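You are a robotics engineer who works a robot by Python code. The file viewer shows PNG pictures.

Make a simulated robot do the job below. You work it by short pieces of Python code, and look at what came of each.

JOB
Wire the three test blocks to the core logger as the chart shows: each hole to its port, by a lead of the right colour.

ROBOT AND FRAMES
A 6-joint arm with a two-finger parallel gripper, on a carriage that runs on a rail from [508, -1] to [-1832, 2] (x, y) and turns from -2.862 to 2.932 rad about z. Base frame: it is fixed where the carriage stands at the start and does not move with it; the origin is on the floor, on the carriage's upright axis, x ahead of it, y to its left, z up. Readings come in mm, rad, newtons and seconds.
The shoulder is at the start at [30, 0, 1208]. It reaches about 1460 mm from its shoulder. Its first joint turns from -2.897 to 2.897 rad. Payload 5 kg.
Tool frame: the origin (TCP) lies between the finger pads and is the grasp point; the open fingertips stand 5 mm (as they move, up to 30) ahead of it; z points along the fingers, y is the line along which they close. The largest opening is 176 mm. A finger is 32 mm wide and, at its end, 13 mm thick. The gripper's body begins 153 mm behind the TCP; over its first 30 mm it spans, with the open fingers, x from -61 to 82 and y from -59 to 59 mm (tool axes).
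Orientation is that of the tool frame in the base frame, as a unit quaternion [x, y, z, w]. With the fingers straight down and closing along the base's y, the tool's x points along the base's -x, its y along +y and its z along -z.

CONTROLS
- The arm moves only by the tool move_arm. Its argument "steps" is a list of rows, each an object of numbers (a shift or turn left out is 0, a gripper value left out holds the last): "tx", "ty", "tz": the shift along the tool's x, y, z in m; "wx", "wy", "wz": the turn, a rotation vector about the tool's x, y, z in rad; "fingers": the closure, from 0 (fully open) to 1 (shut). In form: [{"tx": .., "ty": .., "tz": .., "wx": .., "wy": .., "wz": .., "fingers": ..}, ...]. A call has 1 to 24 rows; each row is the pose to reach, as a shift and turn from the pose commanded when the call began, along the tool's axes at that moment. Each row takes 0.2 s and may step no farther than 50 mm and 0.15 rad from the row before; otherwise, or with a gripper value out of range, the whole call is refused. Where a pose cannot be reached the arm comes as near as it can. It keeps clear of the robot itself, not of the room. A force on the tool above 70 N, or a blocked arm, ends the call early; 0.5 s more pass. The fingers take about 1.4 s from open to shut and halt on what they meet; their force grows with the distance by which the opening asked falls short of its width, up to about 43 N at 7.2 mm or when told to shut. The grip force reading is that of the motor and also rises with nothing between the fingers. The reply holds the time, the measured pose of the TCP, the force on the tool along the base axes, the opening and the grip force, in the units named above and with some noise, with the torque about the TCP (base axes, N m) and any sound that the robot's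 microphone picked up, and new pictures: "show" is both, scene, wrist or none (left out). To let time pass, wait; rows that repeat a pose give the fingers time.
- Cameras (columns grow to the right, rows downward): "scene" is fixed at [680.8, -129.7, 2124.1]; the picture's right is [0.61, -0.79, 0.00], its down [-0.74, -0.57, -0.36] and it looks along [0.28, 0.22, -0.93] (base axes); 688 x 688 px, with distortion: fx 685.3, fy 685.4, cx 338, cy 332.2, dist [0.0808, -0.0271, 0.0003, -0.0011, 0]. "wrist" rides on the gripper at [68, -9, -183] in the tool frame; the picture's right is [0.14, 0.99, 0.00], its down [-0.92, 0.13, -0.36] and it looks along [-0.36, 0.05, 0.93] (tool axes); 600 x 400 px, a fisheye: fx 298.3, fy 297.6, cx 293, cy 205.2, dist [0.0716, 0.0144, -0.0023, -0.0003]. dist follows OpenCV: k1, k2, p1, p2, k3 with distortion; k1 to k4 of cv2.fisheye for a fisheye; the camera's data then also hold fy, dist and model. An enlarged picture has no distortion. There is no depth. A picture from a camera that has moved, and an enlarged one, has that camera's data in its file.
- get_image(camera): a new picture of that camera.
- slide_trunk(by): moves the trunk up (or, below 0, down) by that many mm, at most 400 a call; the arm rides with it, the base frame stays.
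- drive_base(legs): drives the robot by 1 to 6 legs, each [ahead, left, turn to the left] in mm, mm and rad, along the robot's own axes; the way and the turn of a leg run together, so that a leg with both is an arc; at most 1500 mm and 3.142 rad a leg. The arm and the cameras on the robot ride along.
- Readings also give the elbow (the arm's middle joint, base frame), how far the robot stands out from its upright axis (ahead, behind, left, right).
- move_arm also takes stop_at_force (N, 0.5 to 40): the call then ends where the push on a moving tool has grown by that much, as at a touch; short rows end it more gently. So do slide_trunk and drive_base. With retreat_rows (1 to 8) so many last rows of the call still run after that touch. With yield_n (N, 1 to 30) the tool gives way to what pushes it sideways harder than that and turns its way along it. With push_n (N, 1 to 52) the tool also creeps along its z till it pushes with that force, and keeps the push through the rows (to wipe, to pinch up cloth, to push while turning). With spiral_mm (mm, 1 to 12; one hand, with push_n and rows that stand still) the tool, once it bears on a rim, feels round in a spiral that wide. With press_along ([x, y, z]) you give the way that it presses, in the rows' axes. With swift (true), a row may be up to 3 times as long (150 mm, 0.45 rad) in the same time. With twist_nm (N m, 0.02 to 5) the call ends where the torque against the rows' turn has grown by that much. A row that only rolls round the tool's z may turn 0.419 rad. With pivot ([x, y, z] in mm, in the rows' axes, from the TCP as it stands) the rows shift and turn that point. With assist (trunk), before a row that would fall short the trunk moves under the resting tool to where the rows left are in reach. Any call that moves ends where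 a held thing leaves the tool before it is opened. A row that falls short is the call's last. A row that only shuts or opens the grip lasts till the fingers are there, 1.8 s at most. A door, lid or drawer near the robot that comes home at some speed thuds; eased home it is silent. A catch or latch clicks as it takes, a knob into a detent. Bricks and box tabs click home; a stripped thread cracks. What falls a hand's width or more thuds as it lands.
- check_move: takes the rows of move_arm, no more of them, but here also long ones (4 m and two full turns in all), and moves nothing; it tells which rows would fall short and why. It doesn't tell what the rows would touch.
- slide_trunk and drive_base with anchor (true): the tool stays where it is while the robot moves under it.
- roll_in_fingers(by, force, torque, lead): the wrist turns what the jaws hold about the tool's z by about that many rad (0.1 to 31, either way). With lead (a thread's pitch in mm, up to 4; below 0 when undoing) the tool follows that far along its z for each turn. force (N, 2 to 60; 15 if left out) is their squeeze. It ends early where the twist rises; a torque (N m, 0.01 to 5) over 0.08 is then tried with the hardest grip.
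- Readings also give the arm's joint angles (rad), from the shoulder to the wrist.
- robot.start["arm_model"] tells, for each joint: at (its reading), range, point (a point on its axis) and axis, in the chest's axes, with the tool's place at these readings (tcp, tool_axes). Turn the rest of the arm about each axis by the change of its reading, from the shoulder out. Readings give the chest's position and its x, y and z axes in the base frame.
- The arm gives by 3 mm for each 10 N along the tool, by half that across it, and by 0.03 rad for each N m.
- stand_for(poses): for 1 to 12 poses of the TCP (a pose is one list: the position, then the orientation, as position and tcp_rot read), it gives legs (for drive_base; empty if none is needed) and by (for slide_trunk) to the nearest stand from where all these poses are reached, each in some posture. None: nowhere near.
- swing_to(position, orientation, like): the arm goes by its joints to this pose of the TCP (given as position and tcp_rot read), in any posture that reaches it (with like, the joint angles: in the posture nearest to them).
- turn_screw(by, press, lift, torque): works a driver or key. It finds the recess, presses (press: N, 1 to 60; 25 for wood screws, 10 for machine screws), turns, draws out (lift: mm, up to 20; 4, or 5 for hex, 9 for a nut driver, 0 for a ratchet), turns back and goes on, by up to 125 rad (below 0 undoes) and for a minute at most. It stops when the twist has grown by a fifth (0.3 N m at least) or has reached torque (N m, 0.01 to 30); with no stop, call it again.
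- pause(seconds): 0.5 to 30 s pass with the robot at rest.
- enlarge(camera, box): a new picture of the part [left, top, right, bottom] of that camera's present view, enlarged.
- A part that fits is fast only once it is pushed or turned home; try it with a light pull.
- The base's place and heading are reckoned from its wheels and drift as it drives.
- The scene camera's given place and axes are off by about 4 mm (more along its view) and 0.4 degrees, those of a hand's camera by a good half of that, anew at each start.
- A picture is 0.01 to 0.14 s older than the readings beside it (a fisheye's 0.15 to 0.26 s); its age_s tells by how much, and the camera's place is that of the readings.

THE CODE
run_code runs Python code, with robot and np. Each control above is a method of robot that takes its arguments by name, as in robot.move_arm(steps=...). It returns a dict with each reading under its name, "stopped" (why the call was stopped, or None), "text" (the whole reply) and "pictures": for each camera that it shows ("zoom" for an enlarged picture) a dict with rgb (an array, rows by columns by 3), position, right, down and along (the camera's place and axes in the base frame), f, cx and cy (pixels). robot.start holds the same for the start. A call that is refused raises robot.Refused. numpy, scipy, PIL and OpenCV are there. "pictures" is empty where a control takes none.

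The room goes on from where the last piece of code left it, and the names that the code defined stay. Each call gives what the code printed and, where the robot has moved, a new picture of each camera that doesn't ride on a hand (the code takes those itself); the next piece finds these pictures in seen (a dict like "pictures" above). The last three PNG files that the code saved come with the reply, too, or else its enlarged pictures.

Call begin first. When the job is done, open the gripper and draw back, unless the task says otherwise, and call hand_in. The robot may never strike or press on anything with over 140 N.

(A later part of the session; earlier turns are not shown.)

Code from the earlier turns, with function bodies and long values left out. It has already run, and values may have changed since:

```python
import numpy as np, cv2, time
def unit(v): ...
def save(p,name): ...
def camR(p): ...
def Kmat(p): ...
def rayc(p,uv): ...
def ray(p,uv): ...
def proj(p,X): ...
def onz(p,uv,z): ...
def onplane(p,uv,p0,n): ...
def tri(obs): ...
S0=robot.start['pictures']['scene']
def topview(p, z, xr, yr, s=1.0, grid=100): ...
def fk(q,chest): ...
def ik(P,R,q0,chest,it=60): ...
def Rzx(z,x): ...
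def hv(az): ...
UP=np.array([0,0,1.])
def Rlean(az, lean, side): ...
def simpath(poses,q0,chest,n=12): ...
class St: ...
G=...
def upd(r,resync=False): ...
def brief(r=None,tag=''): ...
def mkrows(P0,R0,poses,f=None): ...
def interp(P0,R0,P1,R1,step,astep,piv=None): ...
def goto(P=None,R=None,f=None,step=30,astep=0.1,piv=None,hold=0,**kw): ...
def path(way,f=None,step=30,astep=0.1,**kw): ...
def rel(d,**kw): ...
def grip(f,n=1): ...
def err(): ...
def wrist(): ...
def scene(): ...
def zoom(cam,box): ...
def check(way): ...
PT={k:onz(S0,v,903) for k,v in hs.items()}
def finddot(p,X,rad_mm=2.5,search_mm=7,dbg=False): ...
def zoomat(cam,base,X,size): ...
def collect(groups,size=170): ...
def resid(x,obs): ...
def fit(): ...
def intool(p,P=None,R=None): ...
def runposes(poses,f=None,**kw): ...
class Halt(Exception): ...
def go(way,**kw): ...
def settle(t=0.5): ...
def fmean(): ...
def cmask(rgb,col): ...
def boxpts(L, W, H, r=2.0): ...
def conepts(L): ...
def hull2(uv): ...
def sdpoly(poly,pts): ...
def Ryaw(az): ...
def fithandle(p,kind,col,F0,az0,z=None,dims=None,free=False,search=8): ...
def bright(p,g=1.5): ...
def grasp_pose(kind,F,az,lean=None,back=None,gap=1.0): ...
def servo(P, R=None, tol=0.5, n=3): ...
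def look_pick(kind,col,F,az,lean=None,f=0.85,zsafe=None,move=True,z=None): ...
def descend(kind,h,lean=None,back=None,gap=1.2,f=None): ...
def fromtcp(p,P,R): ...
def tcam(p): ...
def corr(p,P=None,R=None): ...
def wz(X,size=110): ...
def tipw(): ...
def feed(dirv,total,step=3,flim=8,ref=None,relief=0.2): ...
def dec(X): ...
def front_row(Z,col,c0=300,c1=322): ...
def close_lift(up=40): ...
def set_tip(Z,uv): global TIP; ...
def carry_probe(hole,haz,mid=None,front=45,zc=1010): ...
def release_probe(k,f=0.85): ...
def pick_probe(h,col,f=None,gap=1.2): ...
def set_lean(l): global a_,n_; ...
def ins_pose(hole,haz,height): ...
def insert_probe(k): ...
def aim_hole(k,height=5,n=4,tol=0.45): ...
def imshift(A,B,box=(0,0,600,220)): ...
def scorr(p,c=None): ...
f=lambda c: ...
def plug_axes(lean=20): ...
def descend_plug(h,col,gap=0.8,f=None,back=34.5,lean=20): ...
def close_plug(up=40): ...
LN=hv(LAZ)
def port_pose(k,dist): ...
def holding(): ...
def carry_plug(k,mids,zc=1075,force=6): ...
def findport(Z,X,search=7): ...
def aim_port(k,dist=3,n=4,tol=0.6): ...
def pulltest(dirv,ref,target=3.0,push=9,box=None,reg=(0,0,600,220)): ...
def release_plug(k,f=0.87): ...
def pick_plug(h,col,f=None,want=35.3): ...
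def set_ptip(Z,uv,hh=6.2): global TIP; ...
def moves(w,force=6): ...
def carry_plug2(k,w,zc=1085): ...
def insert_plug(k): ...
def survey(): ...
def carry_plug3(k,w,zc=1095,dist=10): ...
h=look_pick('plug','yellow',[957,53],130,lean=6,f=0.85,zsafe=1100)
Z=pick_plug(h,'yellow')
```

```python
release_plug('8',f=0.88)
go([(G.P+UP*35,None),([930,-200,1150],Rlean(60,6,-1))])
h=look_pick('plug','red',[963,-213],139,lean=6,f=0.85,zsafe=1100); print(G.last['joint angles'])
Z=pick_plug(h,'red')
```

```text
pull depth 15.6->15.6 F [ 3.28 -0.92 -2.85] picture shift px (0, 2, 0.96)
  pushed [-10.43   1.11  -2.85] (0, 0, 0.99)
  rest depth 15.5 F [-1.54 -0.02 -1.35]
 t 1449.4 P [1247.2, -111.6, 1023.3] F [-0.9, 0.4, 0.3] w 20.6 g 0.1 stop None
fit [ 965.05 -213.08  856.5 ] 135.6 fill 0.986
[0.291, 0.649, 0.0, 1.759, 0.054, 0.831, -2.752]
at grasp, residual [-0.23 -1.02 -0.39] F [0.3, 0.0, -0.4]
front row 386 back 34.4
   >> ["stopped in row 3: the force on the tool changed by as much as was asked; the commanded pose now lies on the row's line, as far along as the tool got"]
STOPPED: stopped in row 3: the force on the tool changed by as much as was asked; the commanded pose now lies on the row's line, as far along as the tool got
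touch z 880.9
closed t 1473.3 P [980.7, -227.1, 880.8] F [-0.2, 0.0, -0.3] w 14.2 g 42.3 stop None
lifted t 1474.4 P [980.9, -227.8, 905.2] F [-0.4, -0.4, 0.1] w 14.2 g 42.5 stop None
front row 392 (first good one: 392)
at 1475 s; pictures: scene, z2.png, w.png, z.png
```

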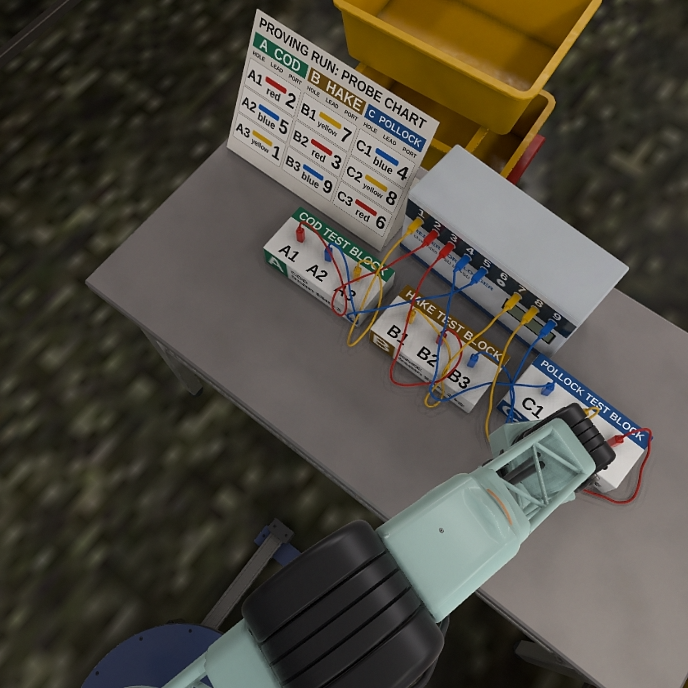

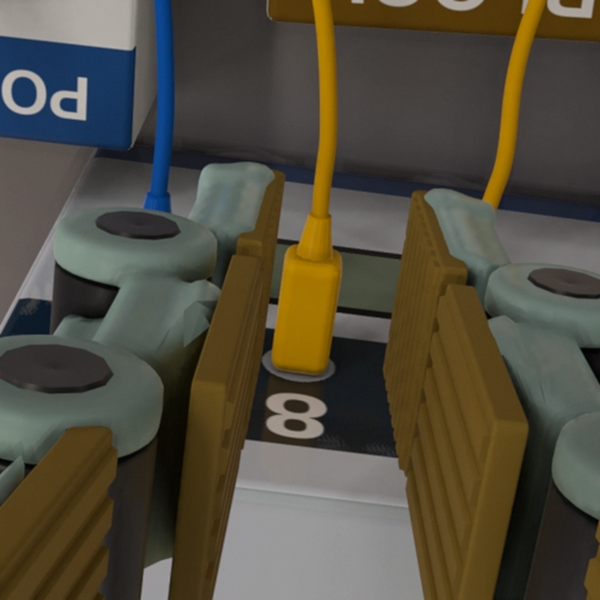

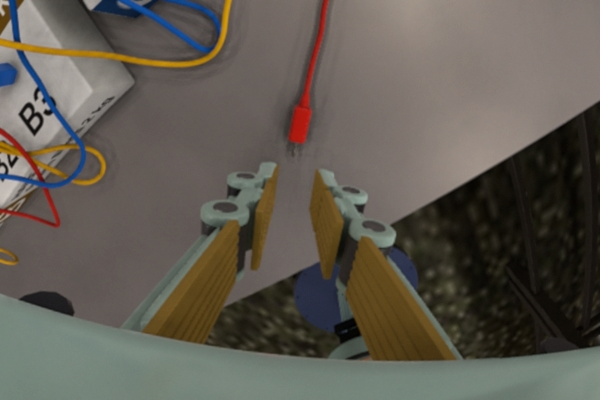

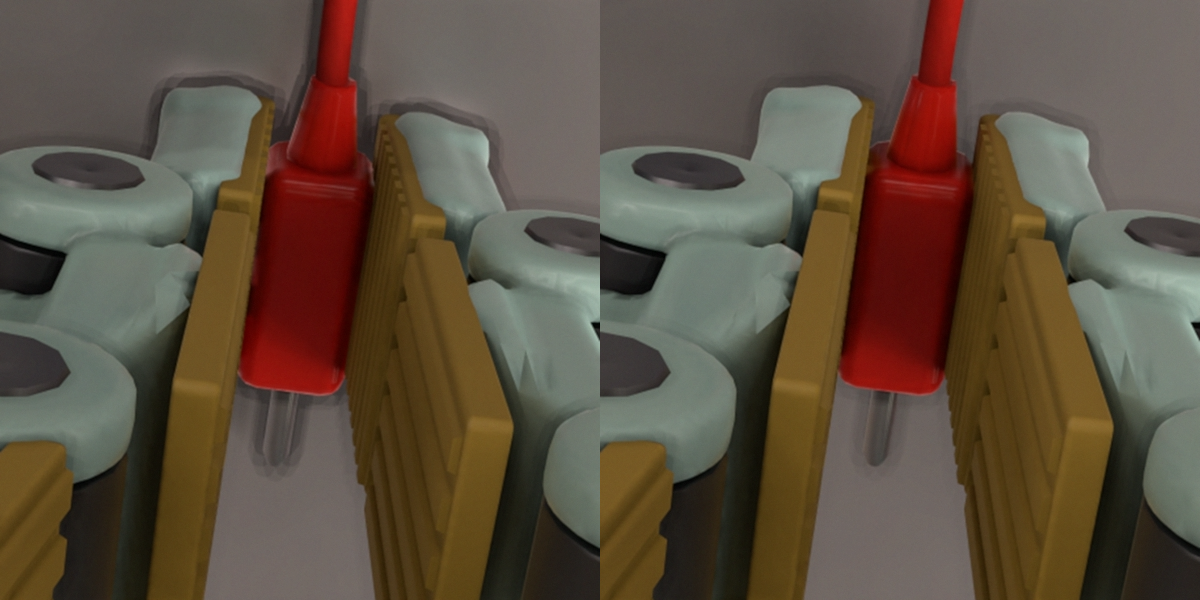

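```python
set_ptip(Z,(275,463))
carry_plug3('6',[([950,-270,1020],Rlean(125,6,-1)),([960,-240,1190],Rlean(70,6,-1)),([1040,-90,1170],Rlean(25,6,-1)),([1150,-35,1120],None)])
aim_port('6',n=1)
```

```text
TIP [-32.78  -0.08  27.89] 48.399947724829914 6.2
 t 1509.0 P [1229.4, -35.8, 1022.5] F [-0.5, -1.0, 0.1] w 14.2 g 42.8 stop None
 aim 6 [1275.26  -39.49  998.44] zv 997.9 sc 0.68 ax 7.4 lat [0.07 0.79 0.12]
at 1510 s; pictures: scene, w.png, z.png
```

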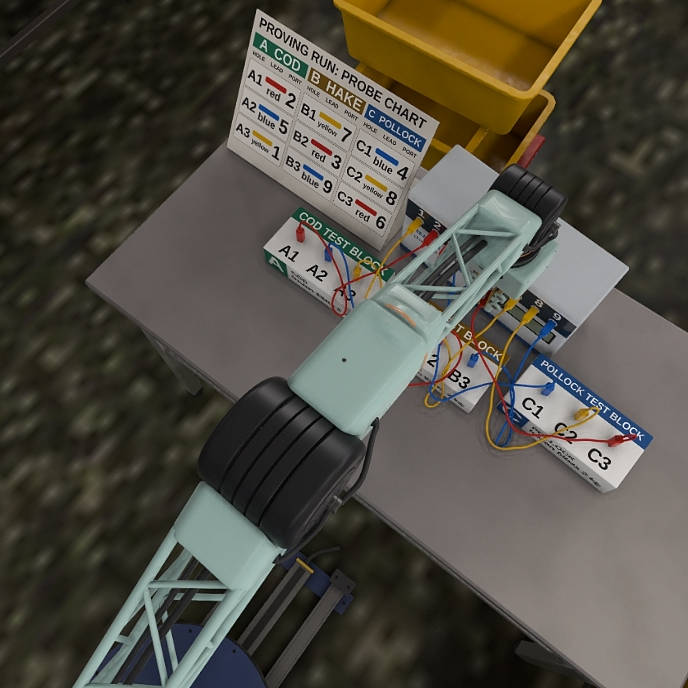

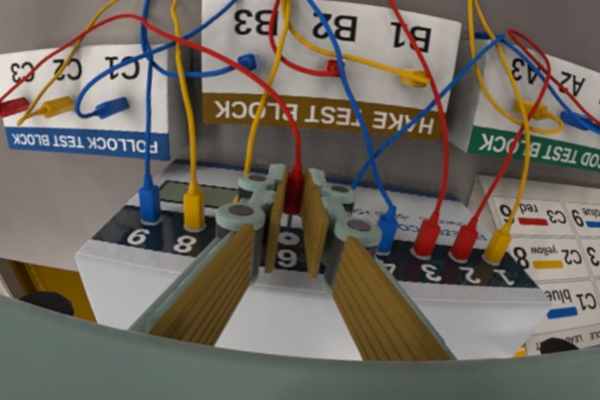

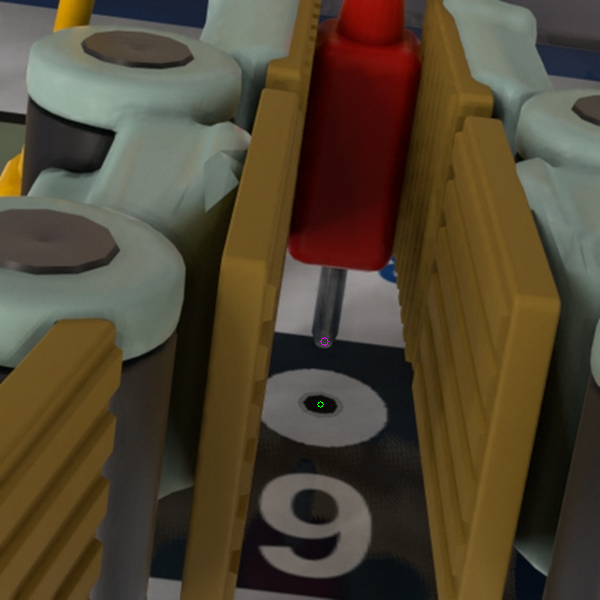

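```python
insert_plug('6')
```

```text
aim 6 [1275.26  -39.47  998.44] zv 997.9 sc 0.68 ax 6.4 lat [0.07 0.82 0.12]
 aim 6 [1275.26  -39.45  998.7 ] zv 998.5 sc 0.63 ax 0.3 lat [-0.07 -0.72  1.47]
 aim 6 [1275.21  -40.05  998.84] zv 998.9 sc 0.63 ax -0.9 lat [0.01 0.07 1.22]
 aim 6 [1275.27  -39.42  999.1 ] zv 999.6 sc 0.64 ax 0.9 lat [ 0.01  0.07 -1.12]
  depth -1.7 off [-0.11 -1.18 -0.08] F [-0.17 -0.04  0.01]
  depth 0.9 off [-0.16 -1.74  1.02] F [-0.01 -0.12 -0.21]
  depth 1.4 off [-0.03 -0.29 -1.13] F [-1.22  0.21 -0.67]
  depth 5.1 off [-0.01 -0.06  0.43] F [-2.7   2.18 -2.26]
  depth 5.0 off [-0.07 -0.77  0.33] F [-2.33  1.11 -2.84]
  depth 5.8 off [-0.02 -0.22 -0.73] F [-2.03  1.07 -0.97]
  depth 7.4 off [-0.05 -0.57 -1.3 ] F [-5.04 -0.04  0.45]
  depth 7.7 off [-0.06 -0.66 -1.29] F [-5.53 -0.72  0.57]
  depth 7.5 off [-0.01 -0.06 -0.11] F [-6.92  0.9   1.32]
  depth 9.3 off [-0.07 -0.79 -2.28] F [-9.81  1.32  0.79]
  depth 11.1 off [ 0.02  0.27 -0.51] F [-8.66  1.39  0.4 ]
   >> ['heard: snap']
  depth 13.3 off [ 0.02  0.27 -0.18] F [-8.58  1.53  0.27]
  depth 13.8 off [ 0.04  0.46 -0.08] F [-9.93  0.33  0.35]
  depth 13.3 off [ 0.02  0.19 -0.42] F [-12.31   1.5   -0.02]
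at 1529 s; pictures: scene, z.png, z2.png
```

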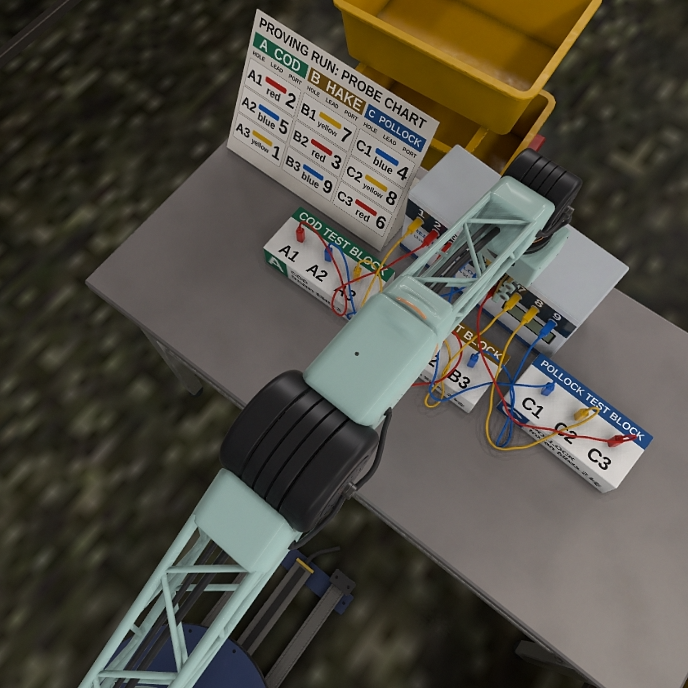

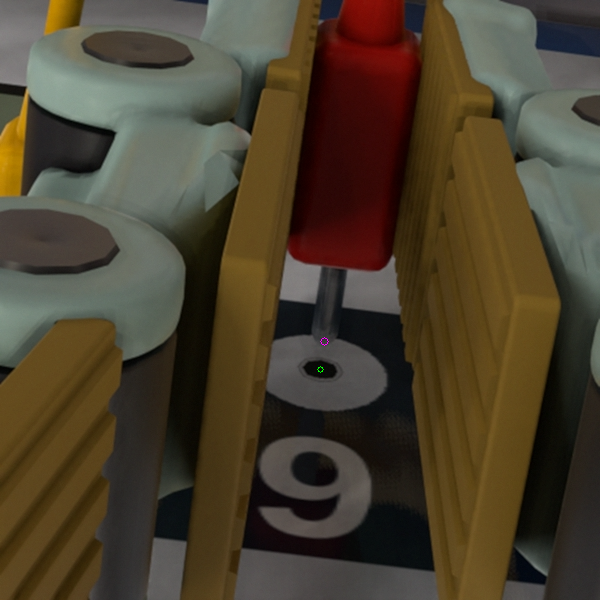

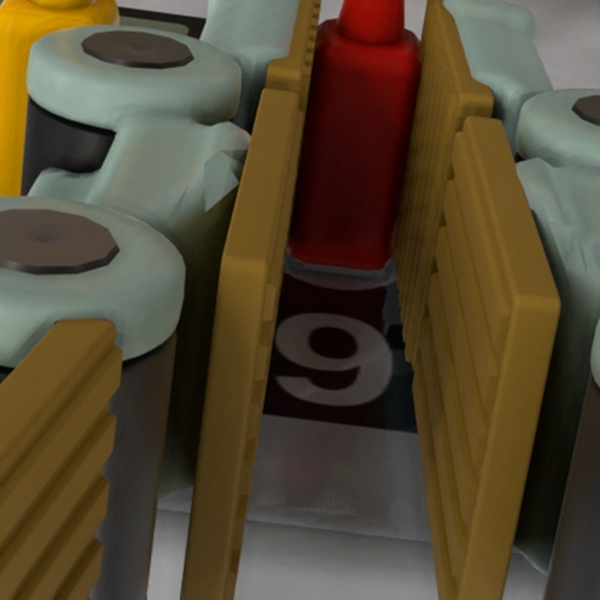

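```python
release_plug('6',f=0.88)
go([(G.P+UP*25,None)]); grip(0.0,1)
ims=[]
for y,ks in[(-40,'8'),(130,'3')]:
    go([([1225+0.09*y,y,1125],Rlean(115,0,-1))]); settle()
    Z,W=wz(PT[ks]-LN*15,190); ims.append(bright(Z,1.3))
save(np.hstack(ims),'z.png')
```

```text
pull depth 13.3->13.2 F [ 3.98 -0.74 -0.23] picture shift px (-1, 5, 0.91)
  pushed [-8.51  0.92 -1.71] (0, 1, 0.98)
  rest depth 13.3 F [-5.22  0.34 -0.34]
 t 1536.7 P [1253.4, -37.1, 1023.2] F [-1.0, -0.2, 0.0] w 21.0 g 0.0 stop None
at 1552 s; pictures: scene, z2.png, w.png, z.png
```

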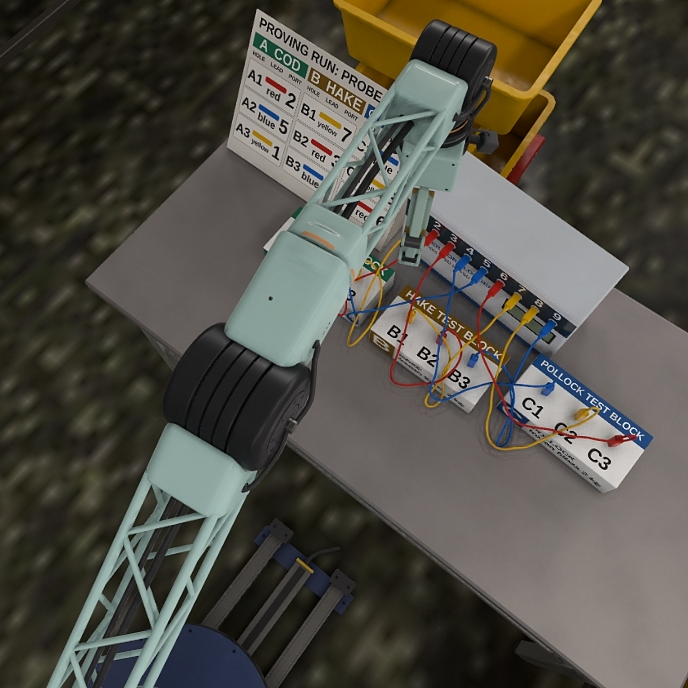

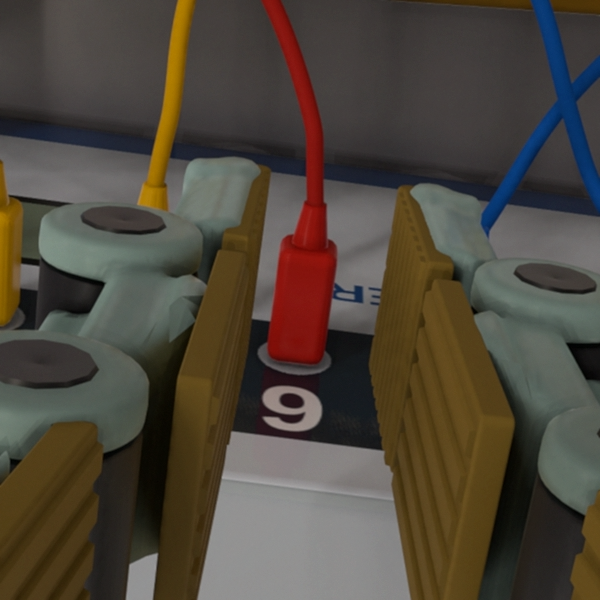

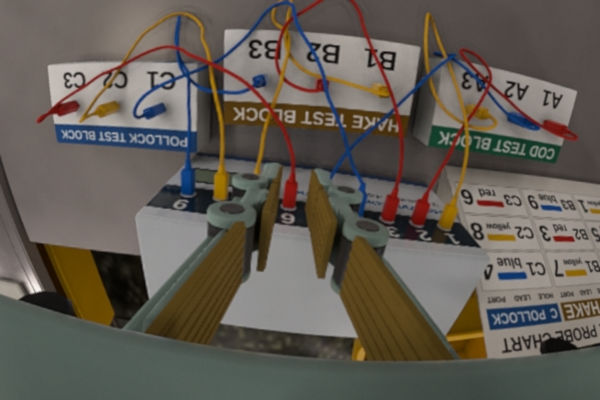

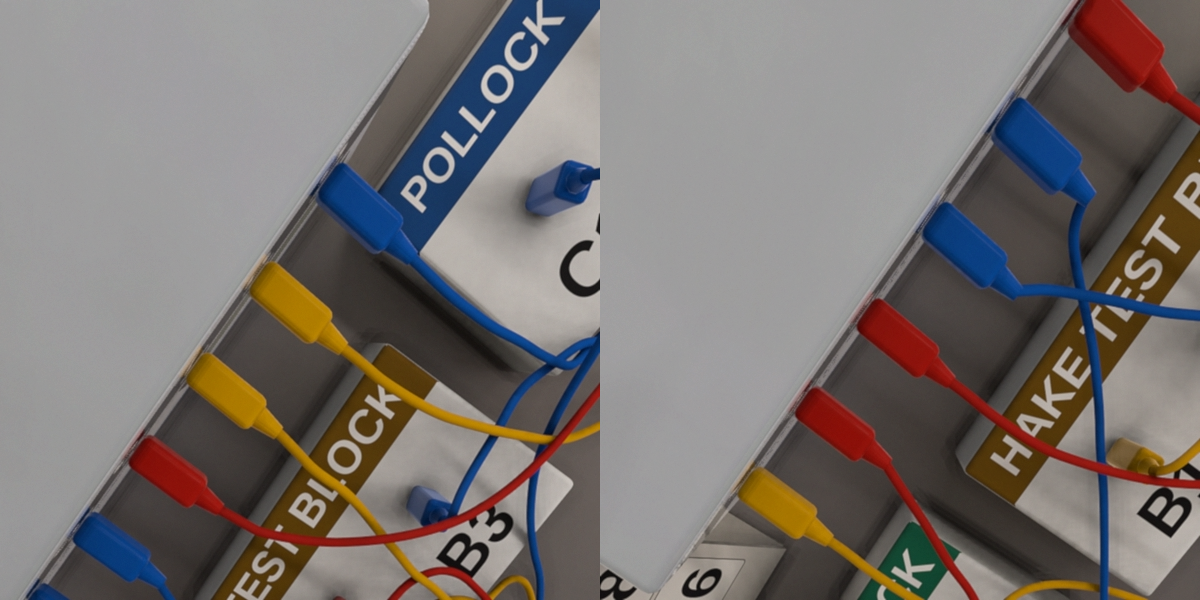

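```python
go([([1100,100,1170],None),([900,50,1170],Rlean(0,0,-1))],f=0.5)
r=robot.drive_base(legs=[[-150,0,0]]); upd(r,True); settle(1); upd(G.last,True); brief()
ims=[]
Rv=Rlean(-35,62,-1)
for P,ks in[([900,420,985],['A1','A3']),([900,150,985],['B1','B3']),([920,-130,985],['C1','C3'])]:
    Rv=Rlean(-42,62,-1)
    w=[([800,P[1],1100],Rlean(-60,35,-1)),([P[0]-30,P[1],1010],Rv),(P,Rv)] if not ims else [([P[0]-30,P[1],1000],Rv),(P,Rv)]
    if not check(w): print('skip',ks); continue
    go(w,f=0.0); settle()
    Z,W=wz((PT[ks[0]]+PT[ks[1]])/2+UP*10,150); ims.append(bright(Z,1.25))
    save(ims[-1],f'p{len(ims)}.png')
```

```text
t 1560.1 P [749.7, 50.6, 1169.6] F [0.3, 0.9, -0.2] w 87.5 g 0.1 stop None
at 1572 s; pictures: scene, p1.png, p2.png, p3.png
```

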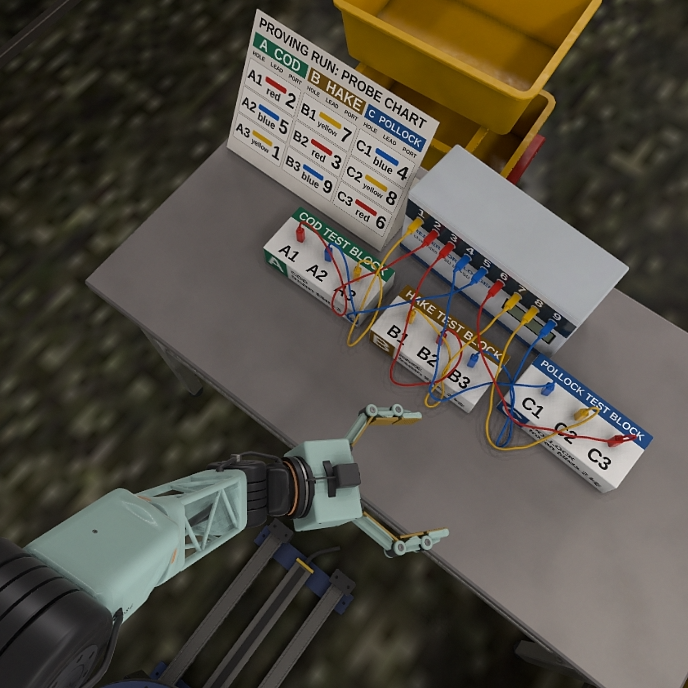

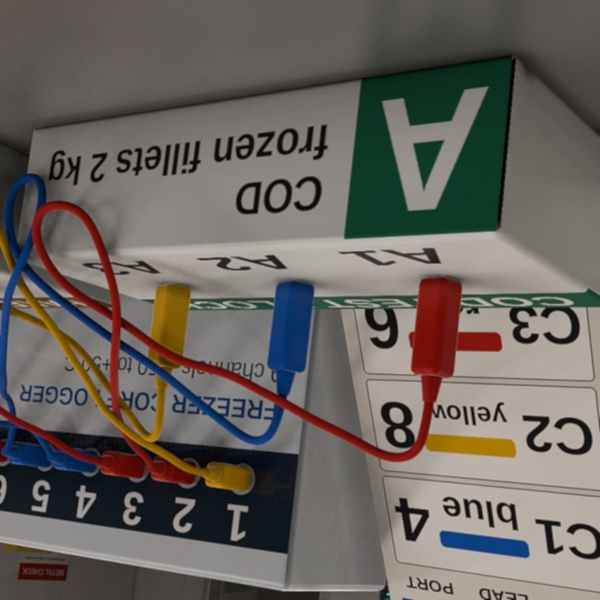

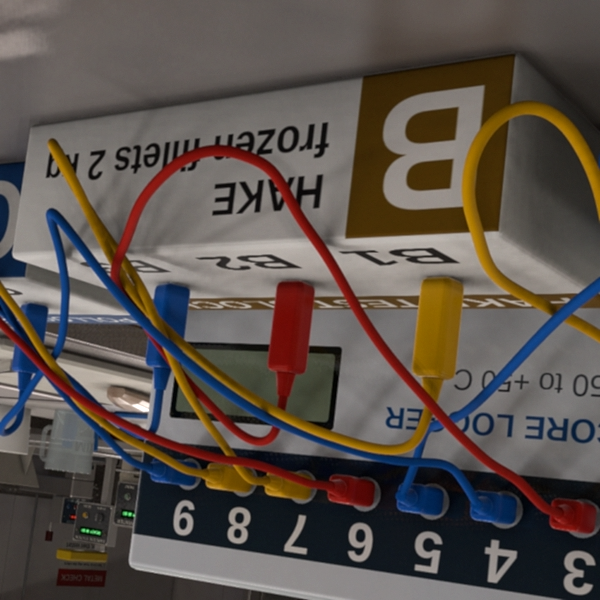

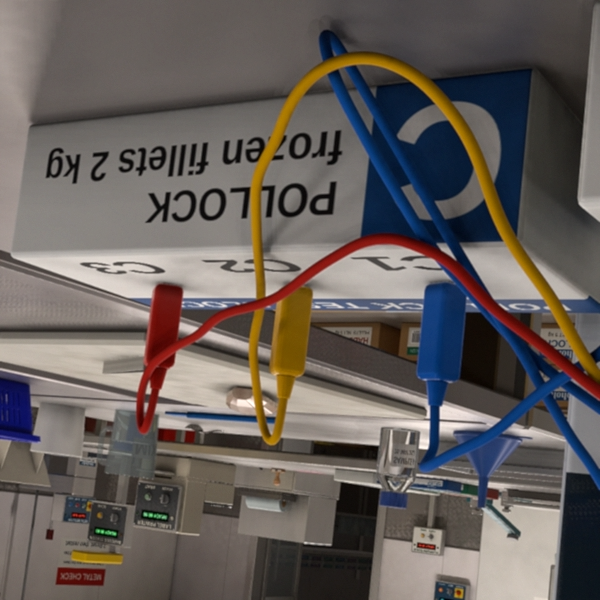

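```python
go([(G.P+[-60,0,120],None),([760,-150,1200],Rlean(-40,20,-1)),([680,-200,1280],Rlean(0,0,-1))],f=0.0)
settle(2); brief()
S=scene(); save(np.hstack([S0['rgb'][100:560,200:688],S['rgb'][100:560,200:688]]),'cmp.png')
Zs=zoom('scene',[250,160,670,580]); save(bright(Zs,1.15),'s.png')
```

```text
t 1578.6 P [678.5, -200.0, 1279.4] F [-0.1, -0.2, 0.6] w 176.1 g 0.0 stop None
at 1579 s; pictures: scene, cmp.png, s.png
```

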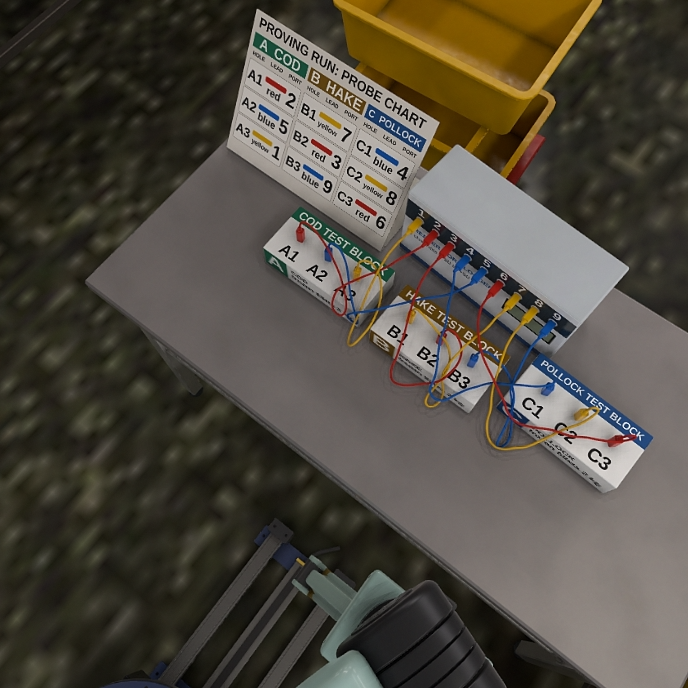

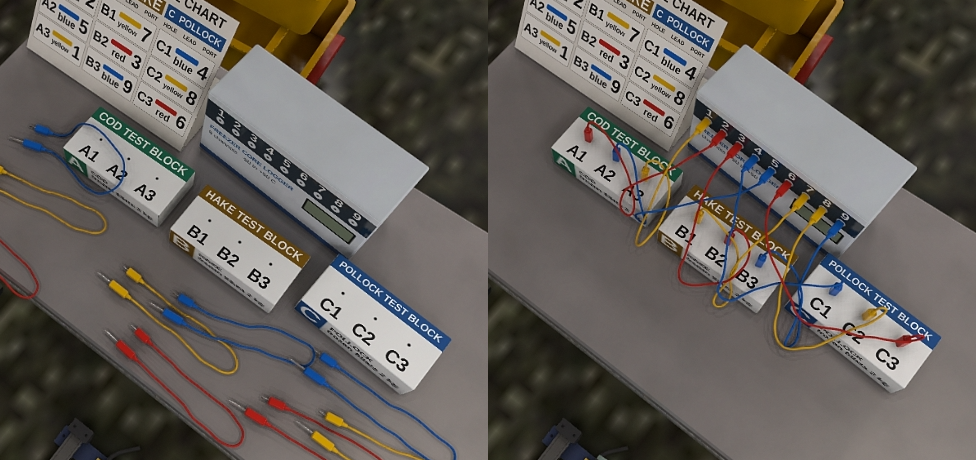

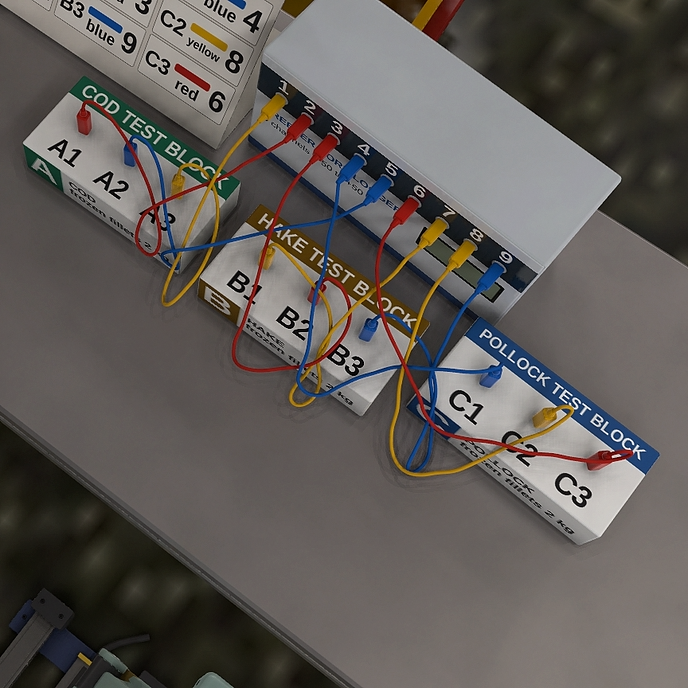

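Request:
hand_in()

```text
Handed in.
```

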